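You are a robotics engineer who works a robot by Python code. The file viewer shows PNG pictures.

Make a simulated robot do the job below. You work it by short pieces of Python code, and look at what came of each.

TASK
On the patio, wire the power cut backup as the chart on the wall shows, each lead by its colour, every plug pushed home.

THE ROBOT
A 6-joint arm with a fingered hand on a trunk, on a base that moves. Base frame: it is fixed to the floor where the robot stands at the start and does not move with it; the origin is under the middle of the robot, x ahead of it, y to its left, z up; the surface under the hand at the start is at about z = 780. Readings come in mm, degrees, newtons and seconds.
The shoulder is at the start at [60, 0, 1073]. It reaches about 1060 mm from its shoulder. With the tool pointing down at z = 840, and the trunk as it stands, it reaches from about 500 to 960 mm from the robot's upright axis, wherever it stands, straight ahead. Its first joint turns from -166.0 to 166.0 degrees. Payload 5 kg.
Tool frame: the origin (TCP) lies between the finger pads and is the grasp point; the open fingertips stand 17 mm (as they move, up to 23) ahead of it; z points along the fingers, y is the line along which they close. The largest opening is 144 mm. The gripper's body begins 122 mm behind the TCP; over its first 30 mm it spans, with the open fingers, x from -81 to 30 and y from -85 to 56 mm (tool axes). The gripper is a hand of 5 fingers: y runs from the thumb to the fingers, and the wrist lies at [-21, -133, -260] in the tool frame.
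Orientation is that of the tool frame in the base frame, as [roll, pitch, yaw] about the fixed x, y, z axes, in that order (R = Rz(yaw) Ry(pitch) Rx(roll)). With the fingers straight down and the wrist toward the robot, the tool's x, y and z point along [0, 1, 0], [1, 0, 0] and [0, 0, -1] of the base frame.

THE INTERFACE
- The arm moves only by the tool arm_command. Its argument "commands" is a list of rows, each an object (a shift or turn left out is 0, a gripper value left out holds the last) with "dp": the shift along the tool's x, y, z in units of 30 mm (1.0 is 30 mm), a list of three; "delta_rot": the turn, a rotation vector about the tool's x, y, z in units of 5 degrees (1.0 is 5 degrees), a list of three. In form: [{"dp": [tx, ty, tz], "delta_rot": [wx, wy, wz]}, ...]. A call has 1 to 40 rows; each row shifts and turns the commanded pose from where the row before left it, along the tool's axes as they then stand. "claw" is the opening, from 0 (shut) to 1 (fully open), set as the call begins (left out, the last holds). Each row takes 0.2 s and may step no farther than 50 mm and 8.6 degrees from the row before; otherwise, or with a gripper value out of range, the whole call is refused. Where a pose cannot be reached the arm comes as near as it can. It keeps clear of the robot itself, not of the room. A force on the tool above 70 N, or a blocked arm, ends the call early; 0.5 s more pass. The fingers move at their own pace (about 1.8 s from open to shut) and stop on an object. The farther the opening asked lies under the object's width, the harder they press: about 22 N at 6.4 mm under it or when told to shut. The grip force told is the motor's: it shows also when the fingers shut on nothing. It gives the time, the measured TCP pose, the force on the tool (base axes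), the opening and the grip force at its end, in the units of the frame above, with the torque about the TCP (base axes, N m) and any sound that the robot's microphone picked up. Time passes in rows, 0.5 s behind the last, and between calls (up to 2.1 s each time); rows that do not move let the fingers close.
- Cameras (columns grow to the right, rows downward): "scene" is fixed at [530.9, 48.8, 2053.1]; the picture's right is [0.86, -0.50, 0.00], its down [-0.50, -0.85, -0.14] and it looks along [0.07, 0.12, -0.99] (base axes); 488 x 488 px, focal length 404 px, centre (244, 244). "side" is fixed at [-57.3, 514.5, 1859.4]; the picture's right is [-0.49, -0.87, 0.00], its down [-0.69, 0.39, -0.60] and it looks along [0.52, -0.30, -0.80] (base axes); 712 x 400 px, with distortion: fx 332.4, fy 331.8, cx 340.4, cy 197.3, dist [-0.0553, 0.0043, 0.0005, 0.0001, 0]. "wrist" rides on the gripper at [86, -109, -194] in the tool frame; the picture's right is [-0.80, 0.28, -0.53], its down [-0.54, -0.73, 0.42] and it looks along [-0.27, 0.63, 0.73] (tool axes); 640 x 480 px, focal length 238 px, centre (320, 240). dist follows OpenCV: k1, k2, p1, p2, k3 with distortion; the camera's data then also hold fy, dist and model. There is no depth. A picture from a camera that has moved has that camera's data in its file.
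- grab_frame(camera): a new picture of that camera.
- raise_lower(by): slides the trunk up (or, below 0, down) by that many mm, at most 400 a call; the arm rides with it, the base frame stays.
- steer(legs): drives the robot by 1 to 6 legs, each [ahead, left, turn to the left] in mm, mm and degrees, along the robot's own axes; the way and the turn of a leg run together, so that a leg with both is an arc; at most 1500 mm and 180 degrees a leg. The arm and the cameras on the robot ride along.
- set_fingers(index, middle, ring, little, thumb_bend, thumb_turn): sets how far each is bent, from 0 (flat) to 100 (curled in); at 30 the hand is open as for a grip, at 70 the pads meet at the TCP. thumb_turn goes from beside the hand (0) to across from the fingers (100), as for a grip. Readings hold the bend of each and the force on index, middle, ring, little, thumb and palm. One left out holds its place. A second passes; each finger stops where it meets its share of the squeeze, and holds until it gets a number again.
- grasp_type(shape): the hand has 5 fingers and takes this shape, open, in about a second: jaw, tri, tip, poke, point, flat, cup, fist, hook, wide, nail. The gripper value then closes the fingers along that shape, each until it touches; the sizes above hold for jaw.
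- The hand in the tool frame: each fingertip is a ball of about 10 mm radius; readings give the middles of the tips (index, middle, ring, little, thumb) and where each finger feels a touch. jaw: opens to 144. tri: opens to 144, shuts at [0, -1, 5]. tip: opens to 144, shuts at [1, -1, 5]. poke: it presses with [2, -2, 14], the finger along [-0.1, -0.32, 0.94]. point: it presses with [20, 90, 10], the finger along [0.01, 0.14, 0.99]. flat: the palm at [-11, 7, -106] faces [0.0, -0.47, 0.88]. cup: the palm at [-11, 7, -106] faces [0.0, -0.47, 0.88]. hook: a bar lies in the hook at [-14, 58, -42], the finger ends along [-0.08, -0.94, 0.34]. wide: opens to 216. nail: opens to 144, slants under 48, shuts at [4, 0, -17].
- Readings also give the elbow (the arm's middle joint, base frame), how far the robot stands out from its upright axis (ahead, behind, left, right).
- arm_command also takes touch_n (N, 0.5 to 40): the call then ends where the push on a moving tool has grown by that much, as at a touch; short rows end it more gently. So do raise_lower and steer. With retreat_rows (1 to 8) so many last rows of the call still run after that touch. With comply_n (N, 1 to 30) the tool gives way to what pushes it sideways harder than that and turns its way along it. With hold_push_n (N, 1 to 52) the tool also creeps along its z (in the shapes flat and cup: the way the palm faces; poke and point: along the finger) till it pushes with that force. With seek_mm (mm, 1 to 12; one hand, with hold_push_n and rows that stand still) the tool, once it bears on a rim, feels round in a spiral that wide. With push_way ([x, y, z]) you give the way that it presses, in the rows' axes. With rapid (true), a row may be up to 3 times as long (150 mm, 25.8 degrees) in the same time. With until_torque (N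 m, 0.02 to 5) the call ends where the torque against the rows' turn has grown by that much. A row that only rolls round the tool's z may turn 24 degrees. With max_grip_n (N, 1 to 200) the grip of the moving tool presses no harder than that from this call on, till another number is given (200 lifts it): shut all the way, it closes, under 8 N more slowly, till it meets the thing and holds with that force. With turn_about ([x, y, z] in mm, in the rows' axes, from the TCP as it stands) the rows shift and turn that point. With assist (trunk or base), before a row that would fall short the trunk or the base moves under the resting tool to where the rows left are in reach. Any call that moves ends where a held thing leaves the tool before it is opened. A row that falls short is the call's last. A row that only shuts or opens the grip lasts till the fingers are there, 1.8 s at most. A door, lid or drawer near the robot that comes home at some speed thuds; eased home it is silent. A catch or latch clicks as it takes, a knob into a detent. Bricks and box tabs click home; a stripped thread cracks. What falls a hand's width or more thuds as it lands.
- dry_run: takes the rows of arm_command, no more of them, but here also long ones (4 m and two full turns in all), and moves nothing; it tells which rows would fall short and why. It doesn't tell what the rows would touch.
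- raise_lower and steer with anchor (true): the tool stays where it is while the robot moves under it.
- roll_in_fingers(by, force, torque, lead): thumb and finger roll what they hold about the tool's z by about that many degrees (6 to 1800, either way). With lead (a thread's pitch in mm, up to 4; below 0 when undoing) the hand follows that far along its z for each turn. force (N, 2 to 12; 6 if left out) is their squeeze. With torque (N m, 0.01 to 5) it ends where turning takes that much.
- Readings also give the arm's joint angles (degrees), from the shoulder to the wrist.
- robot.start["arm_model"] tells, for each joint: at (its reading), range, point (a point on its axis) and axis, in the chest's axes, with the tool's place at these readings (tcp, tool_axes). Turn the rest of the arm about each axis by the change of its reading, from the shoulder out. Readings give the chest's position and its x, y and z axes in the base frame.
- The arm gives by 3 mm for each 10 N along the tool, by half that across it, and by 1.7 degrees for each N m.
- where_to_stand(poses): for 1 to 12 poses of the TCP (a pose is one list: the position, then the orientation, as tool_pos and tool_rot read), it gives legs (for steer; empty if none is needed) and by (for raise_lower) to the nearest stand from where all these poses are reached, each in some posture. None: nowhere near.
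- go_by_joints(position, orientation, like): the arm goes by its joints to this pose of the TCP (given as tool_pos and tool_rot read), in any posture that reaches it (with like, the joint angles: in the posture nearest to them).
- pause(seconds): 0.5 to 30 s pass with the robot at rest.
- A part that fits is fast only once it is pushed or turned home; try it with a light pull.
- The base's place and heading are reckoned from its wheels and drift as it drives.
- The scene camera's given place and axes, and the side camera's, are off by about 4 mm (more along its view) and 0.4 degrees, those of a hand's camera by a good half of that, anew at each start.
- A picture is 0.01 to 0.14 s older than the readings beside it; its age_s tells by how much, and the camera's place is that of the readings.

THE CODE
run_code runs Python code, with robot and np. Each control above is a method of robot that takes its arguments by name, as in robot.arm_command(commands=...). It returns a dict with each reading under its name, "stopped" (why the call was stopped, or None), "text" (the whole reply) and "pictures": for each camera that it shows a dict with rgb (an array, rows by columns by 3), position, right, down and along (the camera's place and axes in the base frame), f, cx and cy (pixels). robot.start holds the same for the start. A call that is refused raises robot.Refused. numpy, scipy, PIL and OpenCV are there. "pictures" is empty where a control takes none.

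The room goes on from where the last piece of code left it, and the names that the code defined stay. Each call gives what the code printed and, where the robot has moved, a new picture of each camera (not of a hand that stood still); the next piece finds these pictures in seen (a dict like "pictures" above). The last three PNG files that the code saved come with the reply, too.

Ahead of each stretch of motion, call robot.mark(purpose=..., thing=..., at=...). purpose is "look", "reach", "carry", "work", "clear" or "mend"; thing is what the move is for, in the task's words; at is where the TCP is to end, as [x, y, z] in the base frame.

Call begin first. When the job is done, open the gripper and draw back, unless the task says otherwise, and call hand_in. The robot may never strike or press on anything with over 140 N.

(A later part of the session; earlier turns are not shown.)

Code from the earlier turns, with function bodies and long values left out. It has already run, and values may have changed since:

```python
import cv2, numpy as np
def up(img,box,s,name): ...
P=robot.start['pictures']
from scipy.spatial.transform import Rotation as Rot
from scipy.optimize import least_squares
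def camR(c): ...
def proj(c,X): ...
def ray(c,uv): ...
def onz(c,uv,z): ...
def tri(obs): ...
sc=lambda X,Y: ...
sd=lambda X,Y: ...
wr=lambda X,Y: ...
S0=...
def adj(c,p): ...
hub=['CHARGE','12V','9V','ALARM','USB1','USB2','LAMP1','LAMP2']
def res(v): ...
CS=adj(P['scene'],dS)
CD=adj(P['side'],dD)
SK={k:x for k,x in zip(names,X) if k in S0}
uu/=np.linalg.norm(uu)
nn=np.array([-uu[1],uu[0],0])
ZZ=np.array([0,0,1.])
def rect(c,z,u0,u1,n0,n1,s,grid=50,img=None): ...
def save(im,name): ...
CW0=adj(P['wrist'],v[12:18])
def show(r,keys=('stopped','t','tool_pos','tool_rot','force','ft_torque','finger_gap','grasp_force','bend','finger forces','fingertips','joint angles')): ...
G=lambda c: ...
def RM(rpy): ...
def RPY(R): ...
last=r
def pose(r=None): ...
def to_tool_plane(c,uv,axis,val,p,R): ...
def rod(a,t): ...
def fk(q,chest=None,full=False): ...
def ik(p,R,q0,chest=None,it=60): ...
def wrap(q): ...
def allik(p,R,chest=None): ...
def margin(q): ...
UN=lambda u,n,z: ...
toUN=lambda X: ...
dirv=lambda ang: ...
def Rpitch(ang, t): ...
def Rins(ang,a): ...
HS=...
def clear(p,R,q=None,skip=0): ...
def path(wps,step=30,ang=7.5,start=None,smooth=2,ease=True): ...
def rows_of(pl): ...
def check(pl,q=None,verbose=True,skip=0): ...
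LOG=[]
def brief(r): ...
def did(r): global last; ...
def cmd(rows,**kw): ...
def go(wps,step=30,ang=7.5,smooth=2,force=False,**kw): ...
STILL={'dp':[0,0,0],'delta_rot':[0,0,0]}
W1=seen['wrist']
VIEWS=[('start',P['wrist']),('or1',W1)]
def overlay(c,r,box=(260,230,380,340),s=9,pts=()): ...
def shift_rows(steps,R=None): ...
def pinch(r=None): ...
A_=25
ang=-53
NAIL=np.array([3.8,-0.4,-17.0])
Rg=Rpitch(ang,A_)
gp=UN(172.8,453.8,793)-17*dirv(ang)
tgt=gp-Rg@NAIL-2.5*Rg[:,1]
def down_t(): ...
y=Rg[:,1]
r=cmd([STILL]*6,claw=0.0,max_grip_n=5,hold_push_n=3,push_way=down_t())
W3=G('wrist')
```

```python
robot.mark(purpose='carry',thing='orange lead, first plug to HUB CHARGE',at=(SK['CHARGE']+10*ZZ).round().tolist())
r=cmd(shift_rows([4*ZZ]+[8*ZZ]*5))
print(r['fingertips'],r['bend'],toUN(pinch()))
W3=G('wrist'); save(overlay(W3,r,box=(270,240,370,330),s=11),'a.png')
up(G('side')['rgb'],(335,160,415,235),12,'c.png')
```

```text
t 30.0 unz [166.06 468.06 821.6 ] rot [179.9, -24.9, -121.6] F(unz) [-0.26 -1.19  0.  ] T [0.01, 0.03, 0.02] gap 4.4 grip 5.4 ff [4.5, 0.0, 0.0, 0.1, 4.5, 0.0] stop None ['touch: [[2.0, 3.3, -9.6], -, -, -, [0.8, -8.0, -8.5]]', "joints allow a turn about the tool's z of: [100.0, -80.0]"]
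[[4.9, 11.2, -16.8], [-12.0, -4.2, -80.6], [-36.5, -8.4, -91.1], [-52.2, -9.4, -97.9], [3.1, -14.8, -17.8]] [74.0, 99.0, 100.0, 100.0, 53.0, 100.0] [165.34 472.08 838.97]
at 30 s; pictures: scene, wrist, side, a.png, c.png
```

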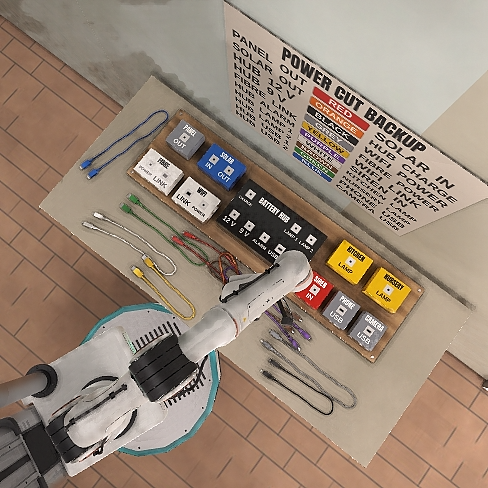

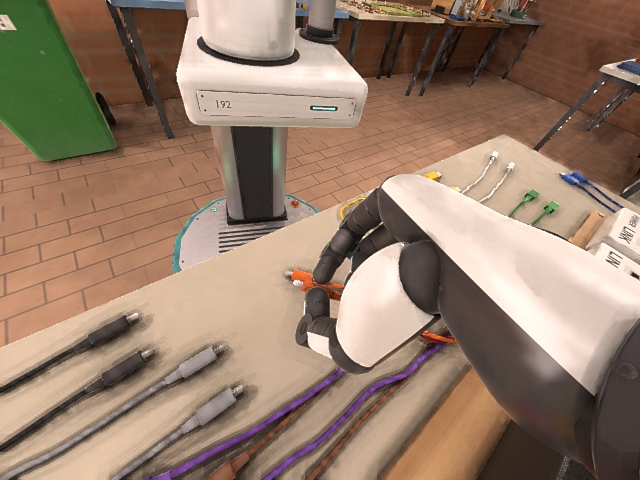

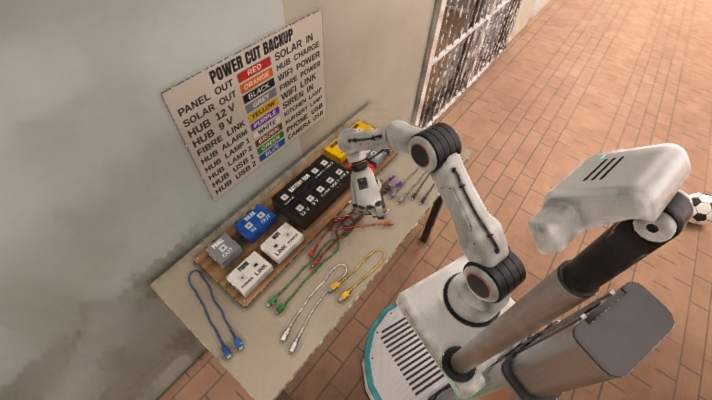

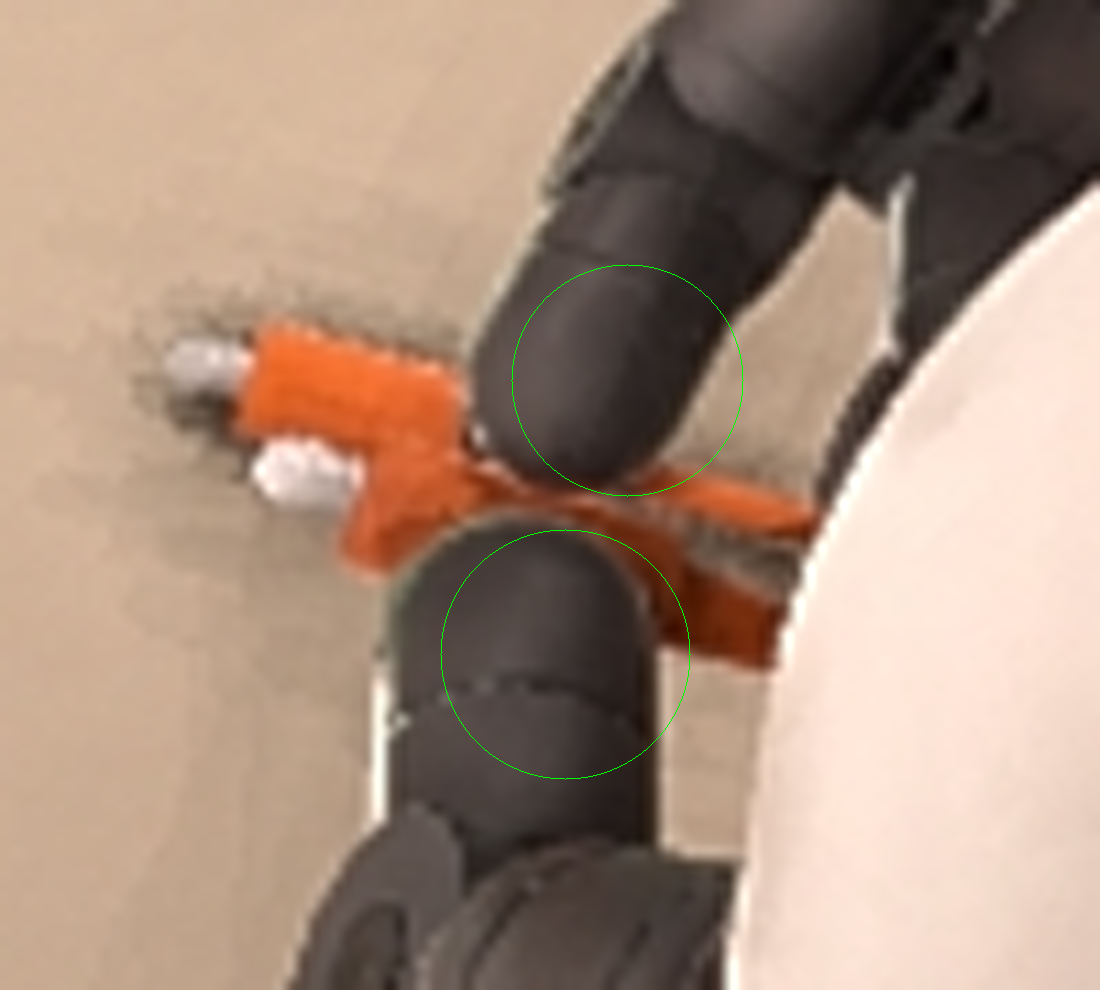

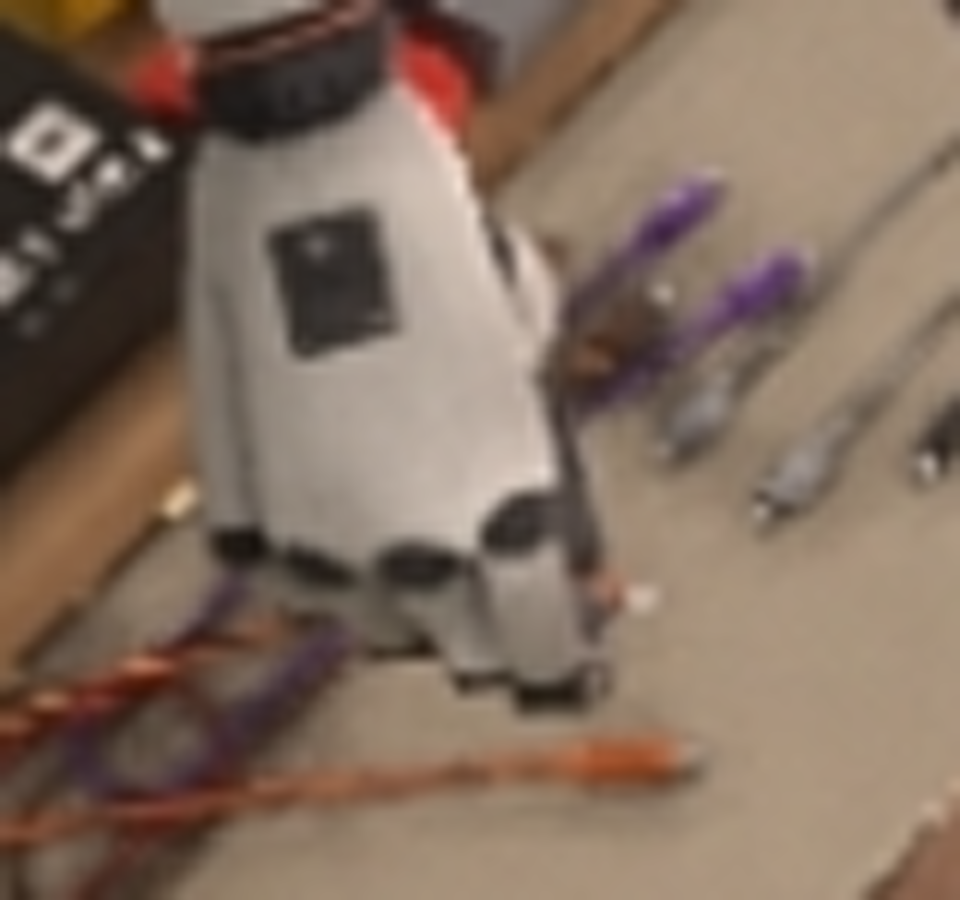

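```python
r=cmd(shift_rows([6*ZZ]*5),claw=0.0,max_grip_n=15)
print(r['fingertips'],r['bend'],toUN(pinch()))
W3=G('wrist')
# nominal camera in the tool frame
CT={'position':np.array([86.3,-109.0,-194.3]),'right':np.array([-0.7958,0.2832,-0.5354]),'down':np.array([-0.5426,-0.7261,0.4224]),'along':np.array([-0.2691,0.6266,0.7314]),'f':237.9,'cx':320.,'cy':240.}
HE=[]
def grab(name=None):
    c=G('wrist'); p,R=pose(); HE.append(np.r_[R.T@(c['position']-p),(camR(c)@R).ravel()])
    c=dict(c); c['r']={k:v for k,v in last.items() if k!='pictures'}
    if name: VIEWS.append((name,c))
    return c
W3=grab('or_lift'); print(HE[-1])
def zoom(c,box,s,pts=(),grid=10):
    x0,y0,x1,y1=box
    im=cv2.resize(c['rgb'][y0:y1,x0:x1],None,fx=s,fy=s,interpolation=cv2.INTER_CUBIC)
    if grid:
        for x in range(-(-x0//grid)*grid,x1,grid):
            cv2.putText(im,str(x),(int((x-x0)*s)-12,14),0,0.42,(0,0,255),1)
            for y in range(-(-y0//grid)*grid,y1,grid): cv2.drawMarker(im,(int((x-x0)*s),int((y-y0)*s)),(0,255,255),0,5,1)
        for y in range(-(-y0//grid)*grid,y1,grid): cv2.putText(im,str(y),(2,int((y-y0)*s)+4),0,0.42,(0,0,255),1)
    for uv in pts: cv2.drawMarker(im,tuple(np.round((np.array(uv)-[x0,y0])*s).astype(int).tolist()),(0,255,0),1,10,1)
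    return im
save(zoom(W3,(280,255,355,320),14),'a.png')
```

```text
t 31.4 unz [167.29 465.2  851.1 ] rot [179.9, -25.0, -121.6] F(unz) [-0.19  0.07  0.  ] T [-0.02, -0.02, 0.01] gap 2.3 grip 6.7 ff [6.1, 0.1, 0.0, 0.1, 6.0, 0.0] stop None ['touch: [[0.8, 3.9, -8.9], -, -, -, [0.1, -6.7, -8.3]]', "joints allow a turn about the tool's z of: [100.0, -80.0]"]
[[5.0, 11.0, -15.5], [-12.3, -4.5, -83.0], [-35.3, -6.6, -92.9], [-53.3, -7.9, -100.5], [3.1, -14.8, -17.8]] [74.0, 100.0, 100.0, 100.0, 53.0, 100.0] [166.83 469.05 867.9 ]
[  86.9  -108.93 -193.92   -0.8     0.28   -0.53   -0.54   -0.72    0.42   -0.27    0.63    0.73]
at 32 s; pictures: scene, wrist, side, a.png
```

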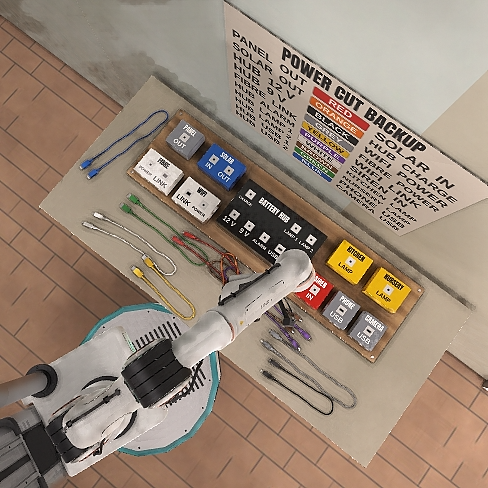

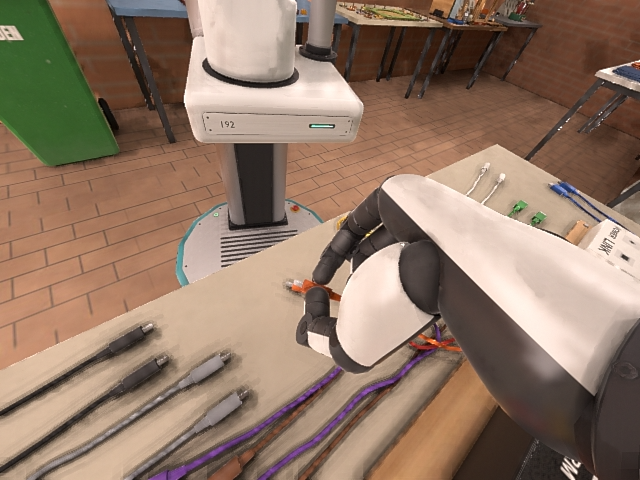

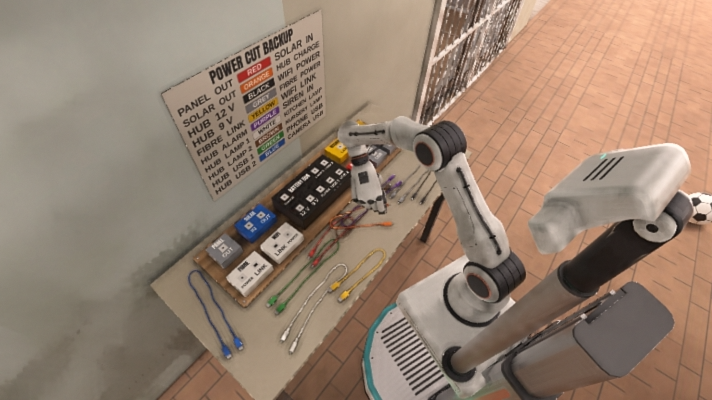

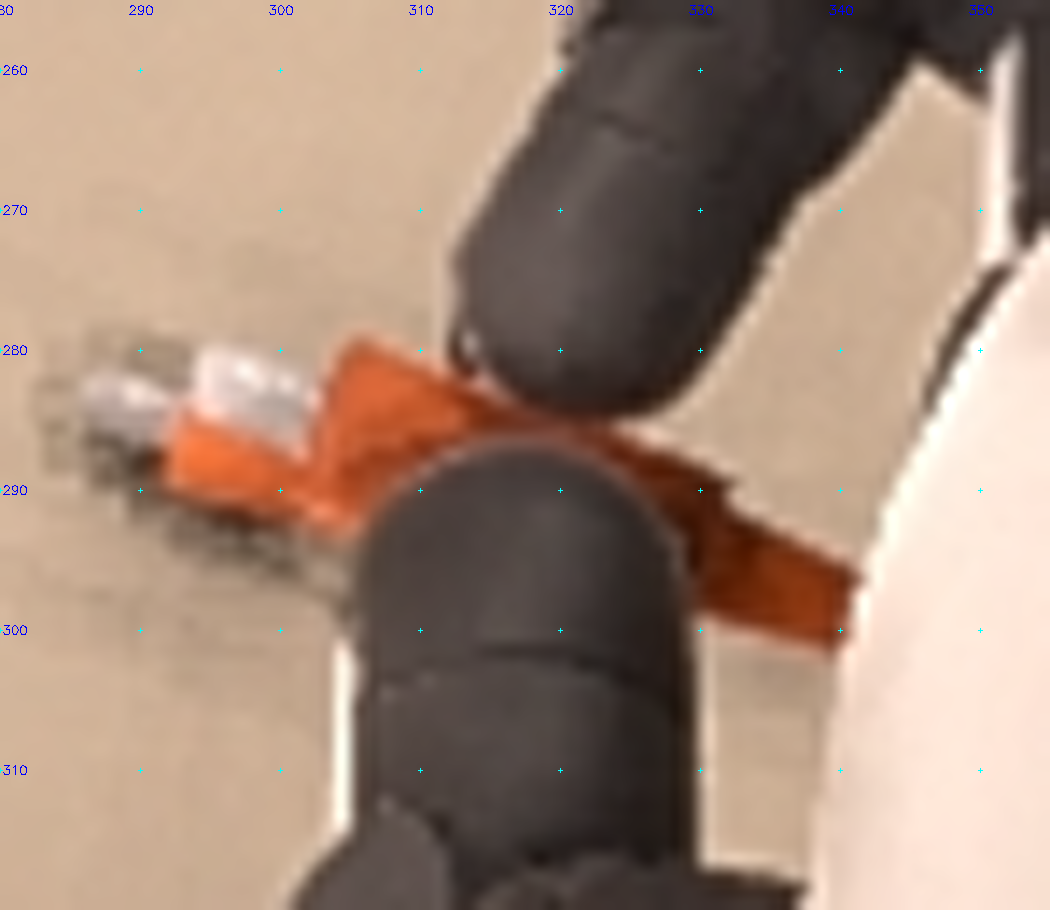

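```python
print(proj(CT,[[5,11.1,-16.2],[3.1,-14.8,-17.8]]))
HS[0]=[4,14,-17,10];HS[1]=[3,-15,-18,11];HS[2]=[8,40,-35,12];HS[5]=[4,-45,-30,13];HS[6]=[5,-50,-80,24]
PIN=np.array([0.5,-1.5,-8.7])
def at(X,R,pt=None): return (np.array(X)-R@(PIN if pt is None else pt),R)
def mid(Ra,Rb,t): return Ra@Rot.from_rotvec(Rot.from_matrix(Ra.T@Rb).as_rotvec()*t).as_matrix()
Ri=Rins(55,A_); R0=pose()[1]
wps=[at(UN(100,560,950),mid(R0,Ri,0.3)),at(UN(10,690,975),mid(R0,Ri,0.7)),at(SK['CHARGE']+75*ZZ,Ri)]
r=go(wps,step=25,ang=6)
print(r['fingertips'],r['joint angles'])
W4=grab('charge1')
save(zoom(W4,(220,230,360,330),9,pts=[proj(W4,SK['CHARGE'])]),'a.png')
def top(u0=-600,u1=650,n0=300,n1=950,s=1.3,z=786): return rect(CS,z,u0,u1,n0,n1,s,img=G('scene')['rgb'])
save(top(),'b.png')
up(G('side')['rgb'],(170,110,470,380),4,'c.png')
```

```text
[[323.51 273.62]
 [318.18 297.97]]
rows 21 ik True margin 28 jump 40 |j6|min 15 clear (65.2, 0) end [-31.  29. 115.  18. -39. -69.]
Traceback (most recent call last):
  File "code19", line 9, in <module>
    r=go(wps,step=25,ang=6)
  File "code7", line 49, in go
    assert force or (ok and jump<35),'bad path'
           ^^^^^^^^^^^^^^^^^^^^^^^^^
AssertionError: bad path
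at 32 s; pictures: none, as the robot has not moved
```

```python
def qtrack(pl,q=None):
    q=np.array(last['joint angles'] if q is None else q,float); out=[];good=True
    for p,R in pl:
        q,ok=ik(p,R,q,it=25); good&=ok; out.append(q)
        if not ok: break
    return np.array(out),good
def refine(pl,maxj=13):
    qs,ok=qtrack(pl); out=[pl[0]]
    if not ok: return pl
    for i in range(1,len(pl)):
        n=int(np.ceil(np.abs(qs[i]-qs[i-1]).max()/maxj)) or 1
        (pa,Ra),(pb,Rb)=pl[i-1],pl[i]
        out+=[(pa+(pb-pa)*k/n,mid(Ra,Rb,k/n)) for k in range(1,n+1)]
    return out
def go(wps,step=30,ang=7.5,smooth=2,minclear=None,**kw):
    pl=refine(path(wps,step,ang,smooth=smooth)); ok,q,cl,jump=check(pl)
    assert ok and jump<25,'bad path'
    assert minclear is None or cl[0]>=minclear,'too close'
    rows=rows_of(pl)
    for i in range(0,len(rows),40):
        r=cmd(rows[i:i+40],**kw)
        if r['stopped']: break
    return r
def yawed(R,deg): return rod(ZZ,np.radians(deg))@R
for t1,t2 in ((.3,.7),(.4,.85),(.2,.5)):
  for yw in (-20,0,20,35):
    wps=[at(UN(100,560,945),yawed(mid(R0,Ri,t1),yw*.6)),at(UN(10,690,960),yawed(mid(R0,Ri,t2),yw)),at(SK['CHARGE']+75*ZZ,Ri)]
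    print(t1,t2,yw,end=' '); check(path(wps,25,6))
```

```text
0.3 0.7 -20 rows 22 ik True margin -18 jump 26 |j6|min 2 clear (65.2, 0) end [ -31.   29.  115. -182.   39.   90.]
0.3 0.7 0 rows 21 ik True margin 28 jump 39 |j6|min 16 clear (65.2, 0) end [-31.  29. 115.  18. -39. -69.]
0.3 0.7 20 rows 23 ik True margin 28 jump 25 |j6|min 25 clear (65.2, 0) end [-31.  29. 115.  18. -39. -69.]
0.3 0.7 35 rows 25 ik True margin 28 jump 21 |j6|min 29 clear (65.2, 0) end [-31.  29. 115.  18. -39. -69.]
0.4 0.85 -20 rows 25 ik True margin -18 jump 15 |j6|min 5 clear (65.2, 0) end [ -31.   29.  115. -182.   39.   90.]
0.4 0.85 0 rows 22 ik True margin 22 jump 30 |j6|min 19 clear (65.2, 0) end [-31.  29. 115.  18. -39. -69.]
0.4 0.85 20 rows 22 ik True margin 25 jump 19 |j6|min 32 clear (65.2, 0) end [-31.  29. 115.  18. -39. -69.]
0.4 0.85 35 rows 24 ik True margin 27 jump 18 |j6|min 35 clear (65.2, 0) end [-31.  29. 115.  18. -39. -69.]
0.2 0.5 -20 rows 23 ik True margin 22 jump 65 |j6|min 9 clear (65.2, 0) end [-31.  29. 115.  18. -39. -69.]
0.2 0.5 0 rows 24 ik True margin 28 jump 42 |j6|min 15 clear (65.2, 0) end [-31.  29. 115.  18. -39. -69.]
0.2 0.5 20 rows 26 ik True margin 28 jump 31 |j6|min 20 clear (65.2, 0) end [-31.  29. 115.  18. -39. -69.]
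0.2 0.5 35 rows 28 ik True margin 28 jump 26 |j6|min 23 clear (65.2, 0) end [-31.  29. 115.  18. -39. -69.]
at 32 s; pictures: none, as the robot has not moved
```

```python
wps=[at(UN(100,560,945),yawed(mid(R0,Ri,.4),12)),at(UN(10,690,960),yawed(mid(R0,Ri,.85),20)),at(SK['CHARGE']+75*ZZ,Ri)]
r=go(wps,step=25,ang=6)
print(r['fingertips'],r['joint angles'])
W4=grab('charge1')
save(zoom(W4,(220,230,360,330),9,pts=[proj(W4,SK['CHARGE'])]),'a.png')
def top(u0=-600,u1=650,n0=300,n1=950,s=1.3,z=786): return rect(CS,z,u0,u1,n0,n1,s,img=G('scene')['rgb'])
save(top(),'b.png')
up(G('side')['rgb'],(170,110,470,380),4,'c.png')
```

```text
rows 28 ik True margin 25 jump 13 |j6|min 32 clear (65.2, 0) end [-31.  29. 115.  18. -39. -69.]
t 37.5 unz [-39.53 792.07 927.5 ] rot [179.7, 64.9, 166.5] F(unz) [-0.39 -0.17  0.3 ] T [0.01, 0.02, 0.01] gap 0.8 grip 7.0 ff [8.7, 0.1, 0.1, 0.1, 7.8, 0.1] stop None ['touch: [[1.3, 3.2, -8.5], -, -, -, [1.3, -7.1, -7.9]]', "joints allow a turn about the tool's z of: [310.0, -20.0]"]
[[4.7, 10.7, -15.4], [-11.8, -2.8, -83.9], [-35.3, -6.6, -92.9], [-53.3, -7.9, -100.5], [3.3, -15.1, -15.9]] [-31.4, 28.9, 0.0, 114.7, 18.4, -39.7, -69.1]
at 38 s; pictures: scene, wrist, side, a.png, b.png, c.png
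```

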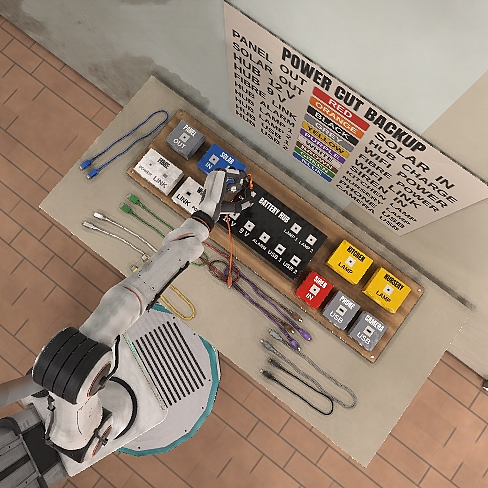

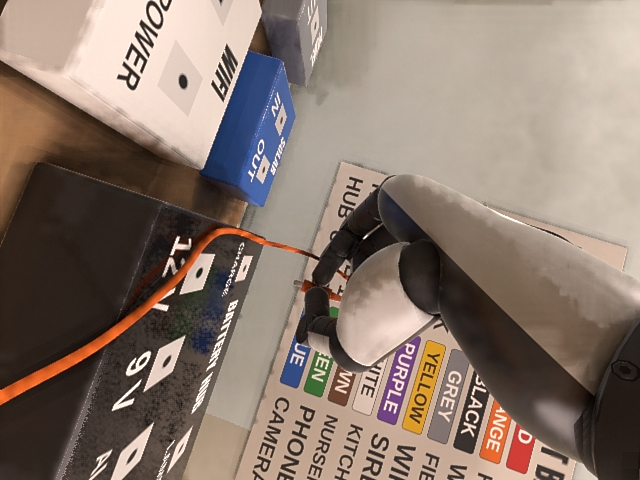

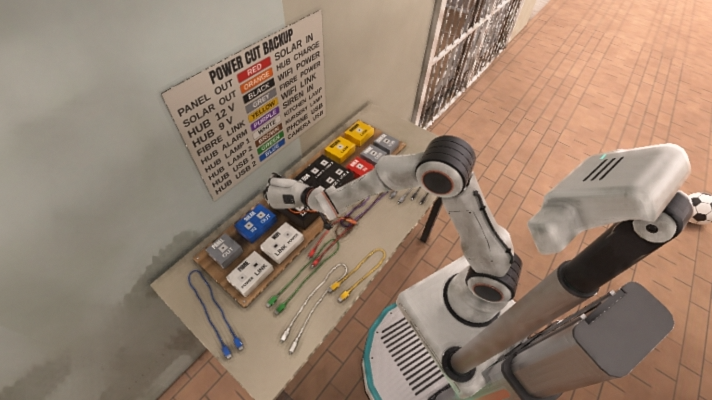

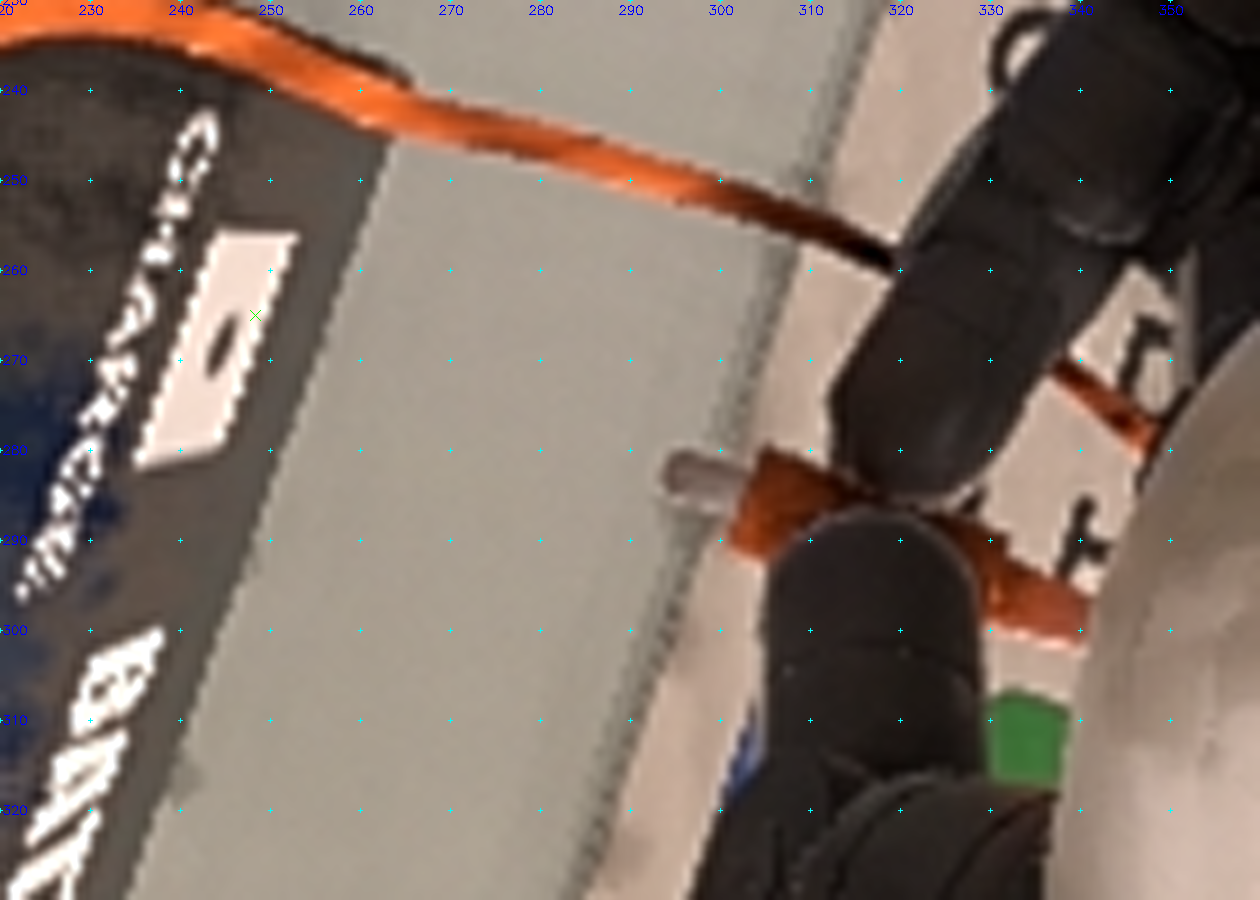

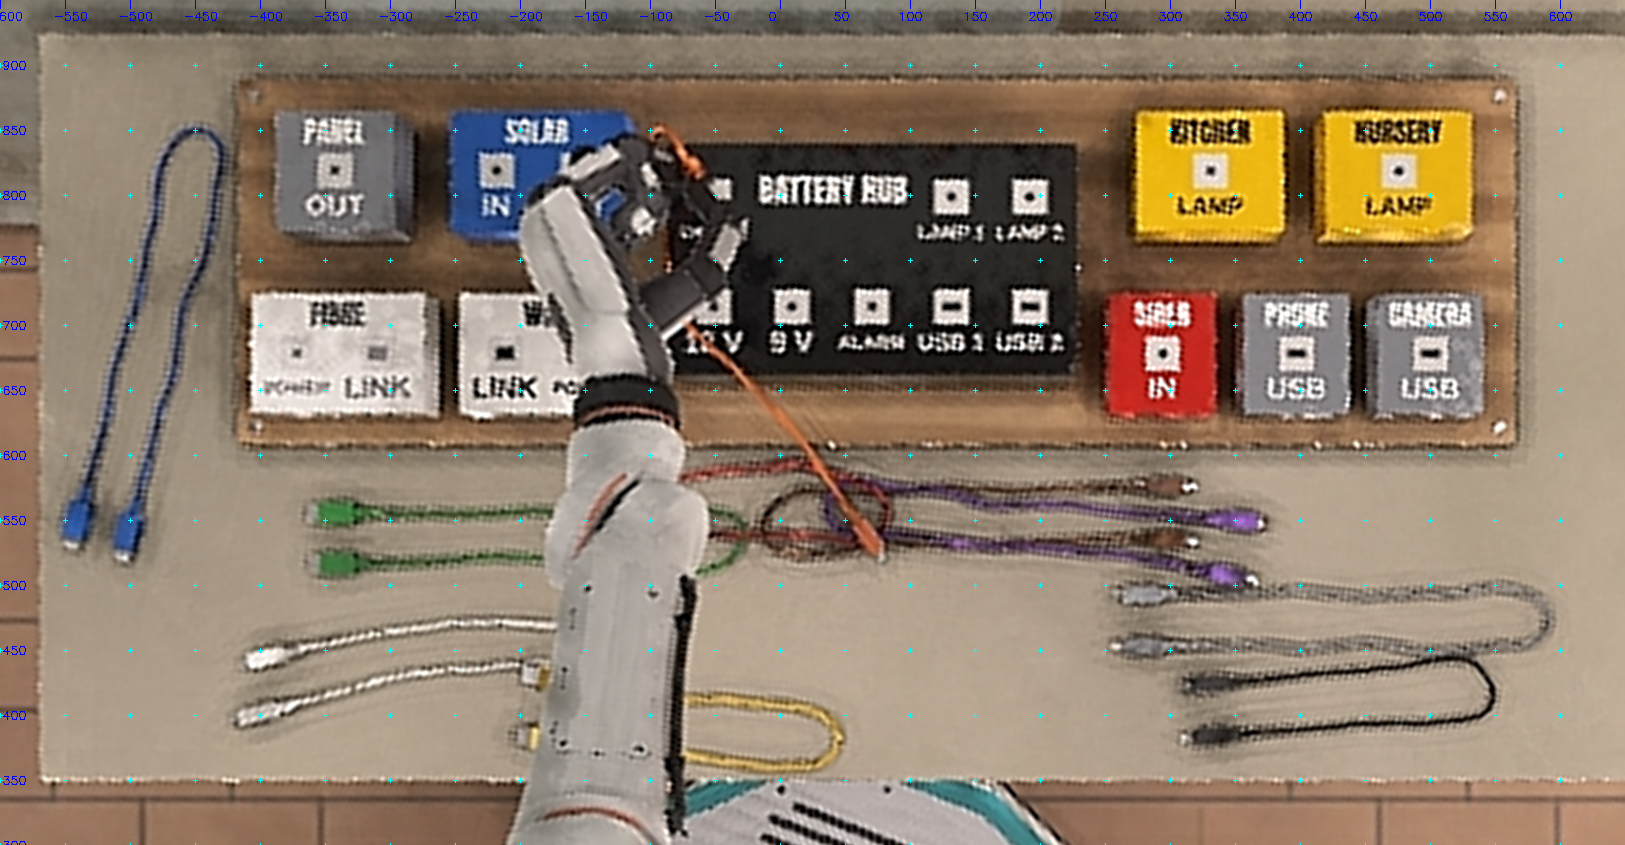

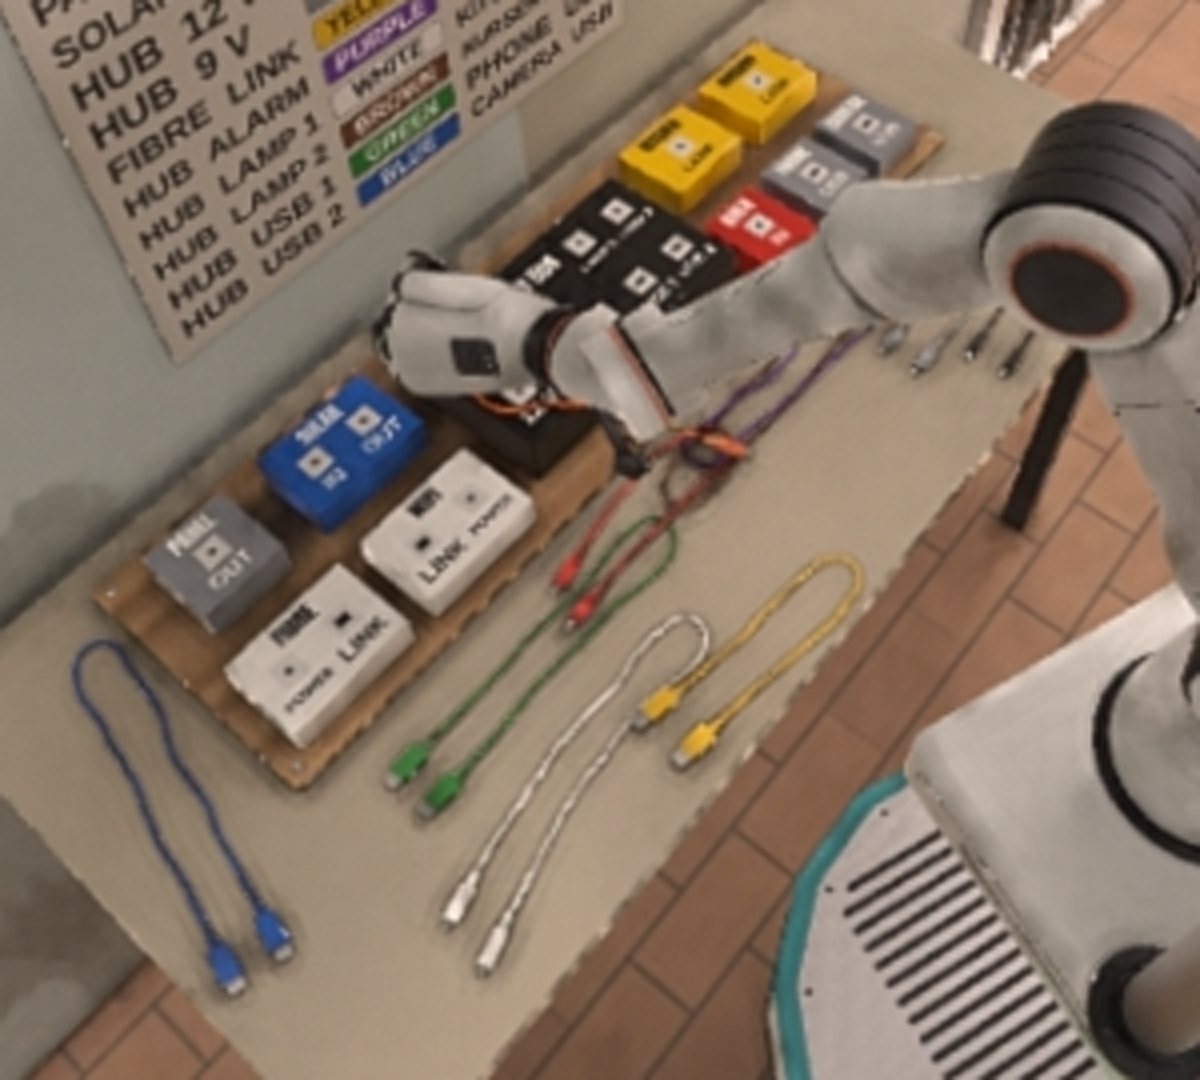

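```python
def rectpt(X0,half,s,xy): return X0+(-half+xy[0]/s)*uu+(half-xy[1]/s)*nn
def rect_at(c,X0,half=30,s=5):
    a=toUN(X0); return rect(c,a[2],a[0]-half,a[0]+half,a[1]-half,a[1]+half,s,grid=0)
def tiles(ims,cols=5):
    h,w=ims[0].shape[:2]; rows=-(-len(ims)//cols); T=np.zeros((rows*h,cols*w,3),np.uint8)
    for i,im in enumerate(ims): T[i//cols*h:(i//cols+1)*h,i%cols*w:(i%cols+1)*w]=im
    return T
def hole_px(c,uv,rad=3.0):
    # darkness-weighted centre of a hole near pixel uv
    g=c['rgb'].astype(float).mean(2); s=4; h=int(rad*2+3); x0,y0=int(uv[0])-h,int(uv[1])-h
    pa=cv2.getRectSubPix(g.astype(np.float32),(2*h+1,2*h+1),(x0+h,y0+h)); pa=cv2.resize(pa,None,fx=s,fy=s,interpolation=cv2.INTER_CUBIC)
    Y,Xg=np.mgrid[:pa.shape[0],:pa.shape[1]]; Xg=(Xg+.5)/s+x0;Y=(Y+.5)/s+y0
    m=(Xg-uv[0])**2+(Y-uv[1])**2<rad**2; i=np.argmin(np.where(m,pa,999)); lo=pa.ravel()[i]; hi=np.percentile(pa,85)
    from scipy.ndimage import label
    lab,_=label(pa<lo+0.55*(hi-lo)); mm=lab==lab.ravel()[i]; wt=(lo+0.6*(hi-lo)-pa)*mm
    return np.array([(wt*Xg).sum(),(wt*Y).sum()])/wt.sum(),mm.sum()/s/s
guess={'CHARGE':(244.6,268.3),'12V':(198,273),'9V':(166,363),'ALARM':(131,456),'LAMP1':(179,448),'WPOW':(183,81),'SOLOUT':(264,170),'SOLIN':(281,121),'PANEL':(314,24)}
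ims=[];o4={}
for k,uv in guess.items():
    q,ar=hole_px(W4,uv); o4[k]=q; print(k,q,ar,proj(W4,SK[k]))
    x,y=int(uv[0]),int(uv[1]); ims.append(zoom(W4,(x-20,y-20,x+20,y+20),7,pts=[q],grid=0))
save(tiles(ims),'a.png')
ims=[];o0={}
for k in S0:
    if S0[k][2] is None: continue
    uv=wr(*S0[k][2]); q,ar=hole_px(P['wrist'],uv,1.5); o0[k]=q; print(k,q-uv,ar)
```

```text
CHARGE [244.61 268.55] 11.75 [248.37 265.01]
12V [199.38 272.92] 42.5 [205.07 266.96]
9V [166.93 361.54] 46.4375 [171.82 356.66]
ALARM [131.97 456.46] 49.9375 [137.07 451.4 ]
LAMP1 [180.91 448.46] 14.9375 [184.23 445.53]
WPOW [183.15  81.72] 99.6875 [188.24  78.16]
SOLOUT [263.83 169.88] 10.6875 [266.66 167.89]
SOLIN [281.53 120.44] 11.625 [284.35 118.98]
PANEL [315.39  26.07] 10.6875 [318.15  25.5 ]
CHARGE [0.17 0.58] 10.0
9V [-0.28 -0.11] 13.3125
ALARM [0.16 0.09] 10.625
USB1 [0.38 0.21] 20.5
USB2 [-0.34  0.42] 17.875
LAMP1 [0.18 0.21] 8.125
LAMP2 [-0.12  0.05] 6.0
SIREN [0.16 0.04] 5.3125
PHONE [0.02 0.32] 10.8125
CAMERA [0.24 0.06] 7.9375
KITCHEN [0.17 0.3 ] 3.375
NURSERY [0.25 0.04] 2.6875
at 38 s; pictures: a.png
```

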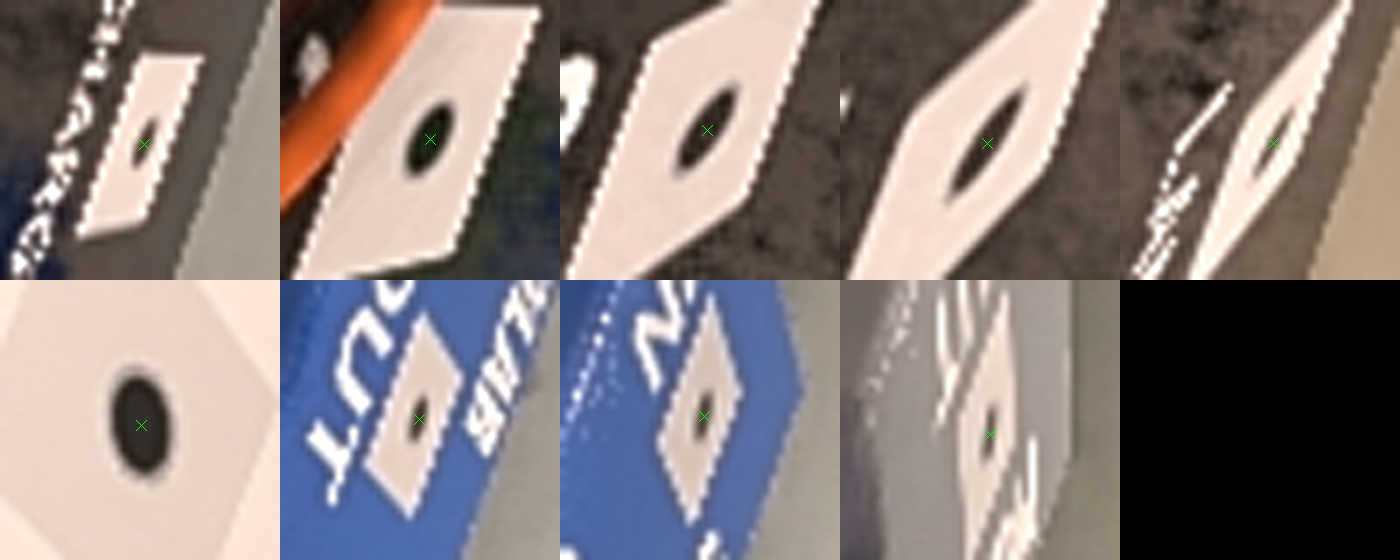

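```python
def toolpose_of(c):
    # best guess of the tool's pose for a wrist picture: mean of camera reading and tool reading
    Rc=Rot.from_matrix(camR(c).T@camR(CT)).as_matrix(); pc=c['position']-Rc@CT['position']
    if 'r' not in c: return pc,Rc
    p,R=pose(c['r']); return (p+pc)/2,mid(R,Rc,.5)
def worldcam(ct,p,R,rgb=None):
    return {'position':p+R@ct['position'],'right':R@ct['right'],'down':R@ct['down'],'along':R@ct['along'],'f':ct['f'],'cx':ct['cx'],'cy':ct['cy'],'rgb':rgb}
W0=dict(P['wrist']);W0['r']={k:v for k,v in robot.start.items() if k!='pictures'}
W1=dict(W1);W1['r']=LOG[0]
for k,(a,b) in {'g1':((278.4,492.8),(283,492.5)),'g2':((278.4,452.5),(283,452.5)),'k1':((330,423.7),(333,423.5)),'k2':((332.5,383.4),(336.5,383.3))}.items():
    o0[k]=proj(CW0,UN(*a,786)); 
o1={k:proj(W1,UN(*b,786)) for k,b in {'g1':(283,492.5),'g2':(283,452.5),'k1':(333,423.5),'k2':(336.5,383.3)}.items()}
OBS=[(toolpose_of(W0),o0),(toolpose_of(W1),o1),(toolpose_of(W4),o4)]
FT=[((321.3,275.8),(5,11.1,-16.2)),((317.3,298.3),(3.1,-14.8,-17.8)),((316.4,275.8),(0.9,20.3,6.7)),((326.9,266.9),(3.9,21.3,-16)),((315,306),(3.5,-21.7,-18.4))]
EXTRA={'g1':UN(280,492,786),'g2':UN(280,452,786),'k1':UN(331,423,786),'k2':UN(334,383,786)}
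ZOBS=[]
groups=[hub,['SOLIN','SOLOUT'],['FPOW','FLINK'],['WLINK','WPOW'],['KITCHEN','NURSERY']]
rowsn=[['12V','9V','ALARM','USB1','USB2'],['CHARGE','LAMP1','LAMP2'],['SOLIN','SOLOUT'],['FPOW','FLINK'],['WLINK','WPOW']]
def bundle(verbose=True):
    global CTc,CS,CD,SK,BV
    nm=list(S0)+list(EXTRA); ix={k:i for i,k in enumerate(nm)}; nv=len(OBS)
    X0=np.array([SK[k] if k in SK else EXTRA[k] for k in nm])
    def unpack(v): return adj(P['scene'],v[:6]),adj(P['side'],v[6:12]),adj(CT,v[12:18]),v[18],v[19:19+6*nv].reshape(-1,6),v[19+6*nv:].reshape(-1,3)
    def res(v):
        cs,cd,ct,th,dv,X=unpack(v); r=[]
        r+=list(((proj(cs,X[:20])-np.array([sc(*S0[k][0]) for k in nm[:20]]))/0.3).ravel())
        r+=list(((proj(cd,X[:20])-np.array([sd(*S0[k][1]) for k in nm[:20]]))/0.3).ravel())
        for ((p,R),ob),d in zip(OBS,dv):
            c=worldcam(ct,p+d[:3],Rot.from_rotvec(np.radians(d[3:])).as_matrix()@R)
            ks=list(ob); e=np.atleast_2d(proj(c,X[[ix[k] for k in ks]]))-np.array([ob[k] for k in ks])
            r+=list((e/np.array([[0.3 if k in S0 else 0.6] for k in ks])).ravel())+list(d[:3]/0.4)+list(d[3:]/0.08)
        for uv,x in FT: r+=list((proj(ct,x)-uv)/0.9)
        for k in EXTRA: r.append((X[ix[k],2]-786)/0.7)
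        for k,z in ZOBS: r.append((X[ix[k],2]-z)/0.8)
        for g in groups: r+=[(X[ix[k],2]-X[ix[g[0]],2])/0.1 for k in g[1:]]
        n2=nn+np.radians(th)*uu
        for g in rowsn: r+=[(X[ix[k]]-X[ix[g[0]]])@n2/0.15 for k in g[1:]]
        r+=list(v[:3]/4)+list(v[3:6]/0.4)+list(v[6:9]/4)+list(v[9:12]/0.4)+list(v[12:15]/2.3)+list(v[15:18]/0.23)
        return np.array(r)
    o=least_squares(res,np.r_[np.zeros(19+6*nv),X0.ravel()],loss='soft_l1',f_scale=2.0); BV=o.x
    CS,CD,CTc,th,dv,X=unpack(o.x); SK={k:X[ix[k]] for k in S0}
    sg=np.sqrt(np.diag(np.linalg.inv(o.jac.T@o.jac)))
    print('cost',round(o.cost,1),'n',len(o.fun),'hand',o.x[12:18],'+-',sg[12:18],'th',round(th,2))
    if verbose:
        print(o.x[:12]); print(dv)
        for k in S0: print(k,toUN(SK[k]),sg[19+6*nv+3*ix[k]:][:3])
bundle()
```

```text
cost 14.0 n 208 hand [-0.33  1.81 -0.38  0.17 -0.09 -0.03] +- [0.61 0.69 0.66 0.11 0.1  0.1 ] th 0.0
[-0.27  0.7   2.46  0.18 -0.01 -0.24  1.66 -2.22 -1.23 -0.14 -0.2   0.42]
[[-0.05 -0.04 -0.04 -0.01  0.01  0.01]
 [ 0.03  0.03  0.    0.   -0.    0.01]
 [ 0.01  0.02  0.01  0.01  0.   -0.02]]
PANEL [-323.15  808.78  831.39] [1.26 1.37 0.88]
SOLIN [-203.3   808.33  831.67] [1.23 1.04 0.74]
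SOLOUT [-143.51  808.33  831.67] [1.19 0.87 0.74]
FPOW [-352.48  673.54  826.17] [1.38 1.47 2.06]
FLINK [-294.1   673.53  826.17] [1.32 1.34 2.06]
WLINK [-198.1   673.45  826.99] [1.16 1.21 0.98]
WPOW [-138.27  673.42  826.98] [1.   0.97 0.98]
CHARGE [-38.65 783.69 856.66] [1.16 0.62 0.65]
12V [-38.71 703.8  856.66] [1.   0.61 0.66]
9V [ 18.22 703.78 856.68] [0.94 0.52 0.66]
ALARM [ 76.21 703.81 856.66] [0.88 0.5  0.66]
USB1 [134.1  703.78 856.66] [0.84 0.57 0.66]
USB2 [191.26 703.79 856.67] [0.84 0.61 0.66]
LAMP1 [134.04 783.68 856.66] [1.02 0.55 0.66]
LAMP2 [191.13 783.69 856.66] [1.   0.66 0.66]
SIREN [290.89 673.54 827.32] [1.35 0.69 1.59]
PHONE [391.61 674.14 826.37] [1.63 0.77 1.87]
CAMERA [491.   673.68 827.24] [1.88 0.94 2.07]
KITCHEN [325.97 808.51 831.92] [1.6  0.81 1.51]
NURSERY [466.29 808.96 831.92] [1.78 0.94 1.51]
at 38 s; pictures: none, as the robot has not moved
```

```python
def wc(c):
    p,R=toolpose_of(c); return worldcam(CTc,p,R,c['rgb'])
rs=[l for l in LOG if abs(l['t']-28.4)<0.05][0]; p,R=pose(rs); c=worldcam(CTc,p,R)
for nm,uv in (('tip',(293.1,282.6)),('sh',(302.8,285.3)),('relief end',(340.5,297.6))):
    print(nm,R.T@(onz(c,uv,786)-p))
for nm,uv in (('tip',(293.8,282.2)),('sh',(303.2,285.6)),('rel',(340.5,298.8))):
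    print(nm,[to_tool_plane(CTc,uv,1,yv,np.zeros(3),np.eye(3)) for yv in (-2,0)])
def cyl_lines(c,A,d,segs):
    out=[]
    for s0,s1,r0,r1 in segs:
        v=A-c['position']; e=np.cross(d,v); e/=np.linalg.norm(e); f=np.cross(d,e)
        for sg in (1,-1): out.append(proj(c,[A+s0*d+sg*r0*e,A+s1*d+sg*r1*e]))
        for s,rr in ((s0,r0),(s1,r1)): out.append(proj(c,[A+s*d+rr*(np.cos(t)*e+np.sin(t)*f) for t in np.linspace(0,2*np.pi,20)]))
    return out
BARREL=[(0,9.5,2.75,2.75),(-28,0,6,6),(-40,-28,3,4)]
def draw(im,box,s,lines,col=(0,255,0)):
    for L in lines: cv2.polylines(im,[np.round((L-box[:2])*s*8).astype(np.int32)],False,col,1,cv2.LINE_AA,3)
    return im
sh_t=to_tool_plane(CTc,(303.2,285.6),1,-2,np.zeros(3),np.eye(3)); re_t=to_tool_plane(CTc,(340.5,298.8),1,-2,np.zeros(3),np.eye(3))
d_t=(sh_t-re_t)/np.linalg.norm(sh_t-re_t); print(sh_t,d_t,np.degrees(np.arctan2(d_t[2],d_t[0])))
box=(285,265,350,312); save(draw(zoom(W4,box,16),box,16,cyl_lines(CTc,sh_t,d_t,BARREL)),'a.png')
```

```text
tip [23.39 -2.94  1.29]
sh [14.75 -2.27 -2.74]
relief end [-19.08  -1.47 -18.5 ]
tip [array([22.78, -2.  ,  1.66]), array([21.58,  0.  ,  5.39])]
sh [array([14.04, -2.  , -2.15]), array([12.67,  0.  ,  1.51])]
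rel [array([-19.98,  -2.  , -17.55]), array([-22.  ,   0.  , -14.18])]
[14.04 -2.   -2.15] [0.91 0.   0.41] 24.358951850697828
at 38 s; pictures: a.png
```

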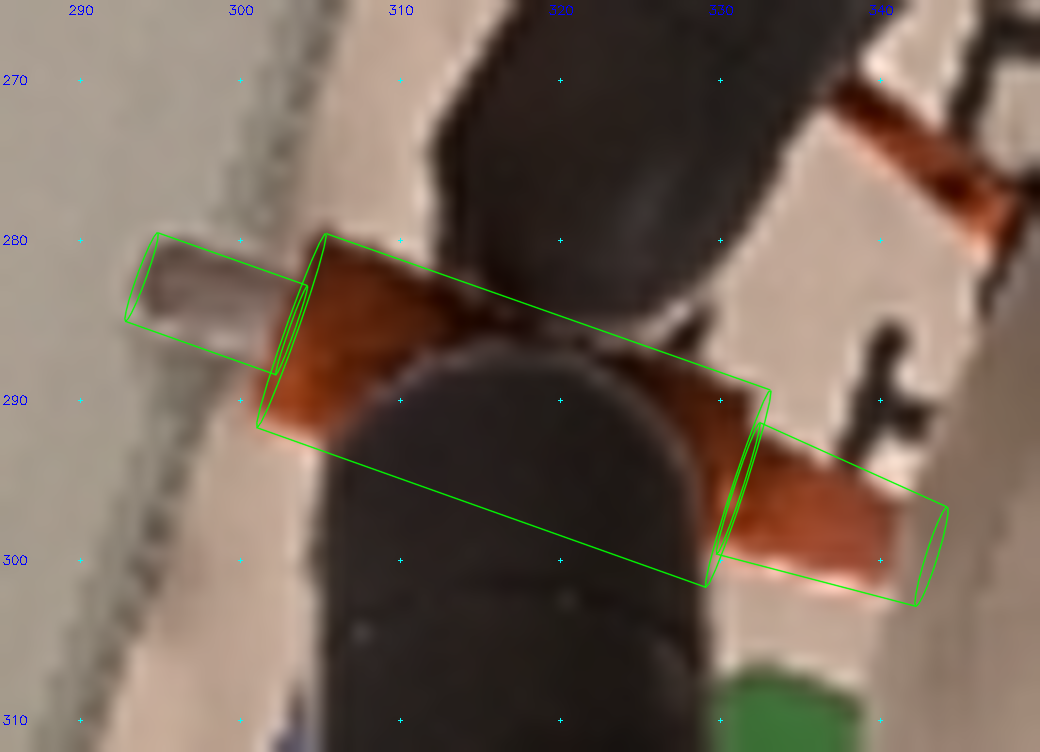

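```python
tip_t=np.array([23.0,-2.6,1.2]); d_t=np.array([0.91,-0.025,0.413]); d_t/=np.linalg.norm(d_t)
def upright(R,d_t):
    d=R@d_t; ax=np.cross(d,-ZZ); s=np.linalg.norm(ax)
    return R if s<1e-6 else rod(ax/s,np.arctan2(s,-d[2]))@R
Ru=upright(toolpose_of(W4)[1],d_t)
pl=path([at(SK['CHARGE']+3.5*ZZ,Ru,tip_t)],step=12,start=toolpose_of(W4)); check(pl)
r=cmd(rows_of(pl))
W5=grab('charge2'); p,R=toolpose_of(W5); c=wc(W5)
print('tip-hole',toUN(p+R@tip_t-SK['CHARGE']),toUN(R@d_t))
def ring(c,X,rad=3): return proj(c,[X+rad*(np.cos(t)*uu+np.sin(t)*nn) for t in np.linspace(0,2*np.pi,24)])
def square(c,X,h=12): return proj(c,[X+h*(a*uu+b*nn) for a,b in ((1,1),(1,-1),(-1,-1),(-1,1),(1,1))])
box=(270,255,335,310); im=zoom(W5,box,16); save(im.copy(),'b.png')
draw(im,box,16,cyl_lines(CTc,tip_t-9.5*d_t,d_t,BARREL)); draw(im,box,16,[ring(c,SK['CHARGE']),square(c,SK['CHARGE'])],(255,0,255)); save(im,'a.png')
```

```text
rows 6 ik True margin 32 jump 2 |j6|min 39 clear (17.0, 1) end [-31.  35. 115.  18. -48. -64.]
t 39.3 unz [-34.75 790.82 882.4 ] rot [176.8, 65.7, 163.9] F(unz) [-0.22  0.52 -1.  ] T [-0.01, 0.0, 0.03] gap 0.8 grip 6.7 ff [8.6, 0.0, 0.1, 0.0, 7.8, 0.1] stop None ['touch: [[0.7, 2.9, -9.1], -, -, -, [0.2, -7.6, -8.4]]', "joints allow a turn about the tool's z of: [300.0, -30.0]"]
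tip-hole [-0.01 -1.01  4.15] [ 0. -0. -1.]
at 39 s; pictures: scene, wrist, side, b.png, a.png
```

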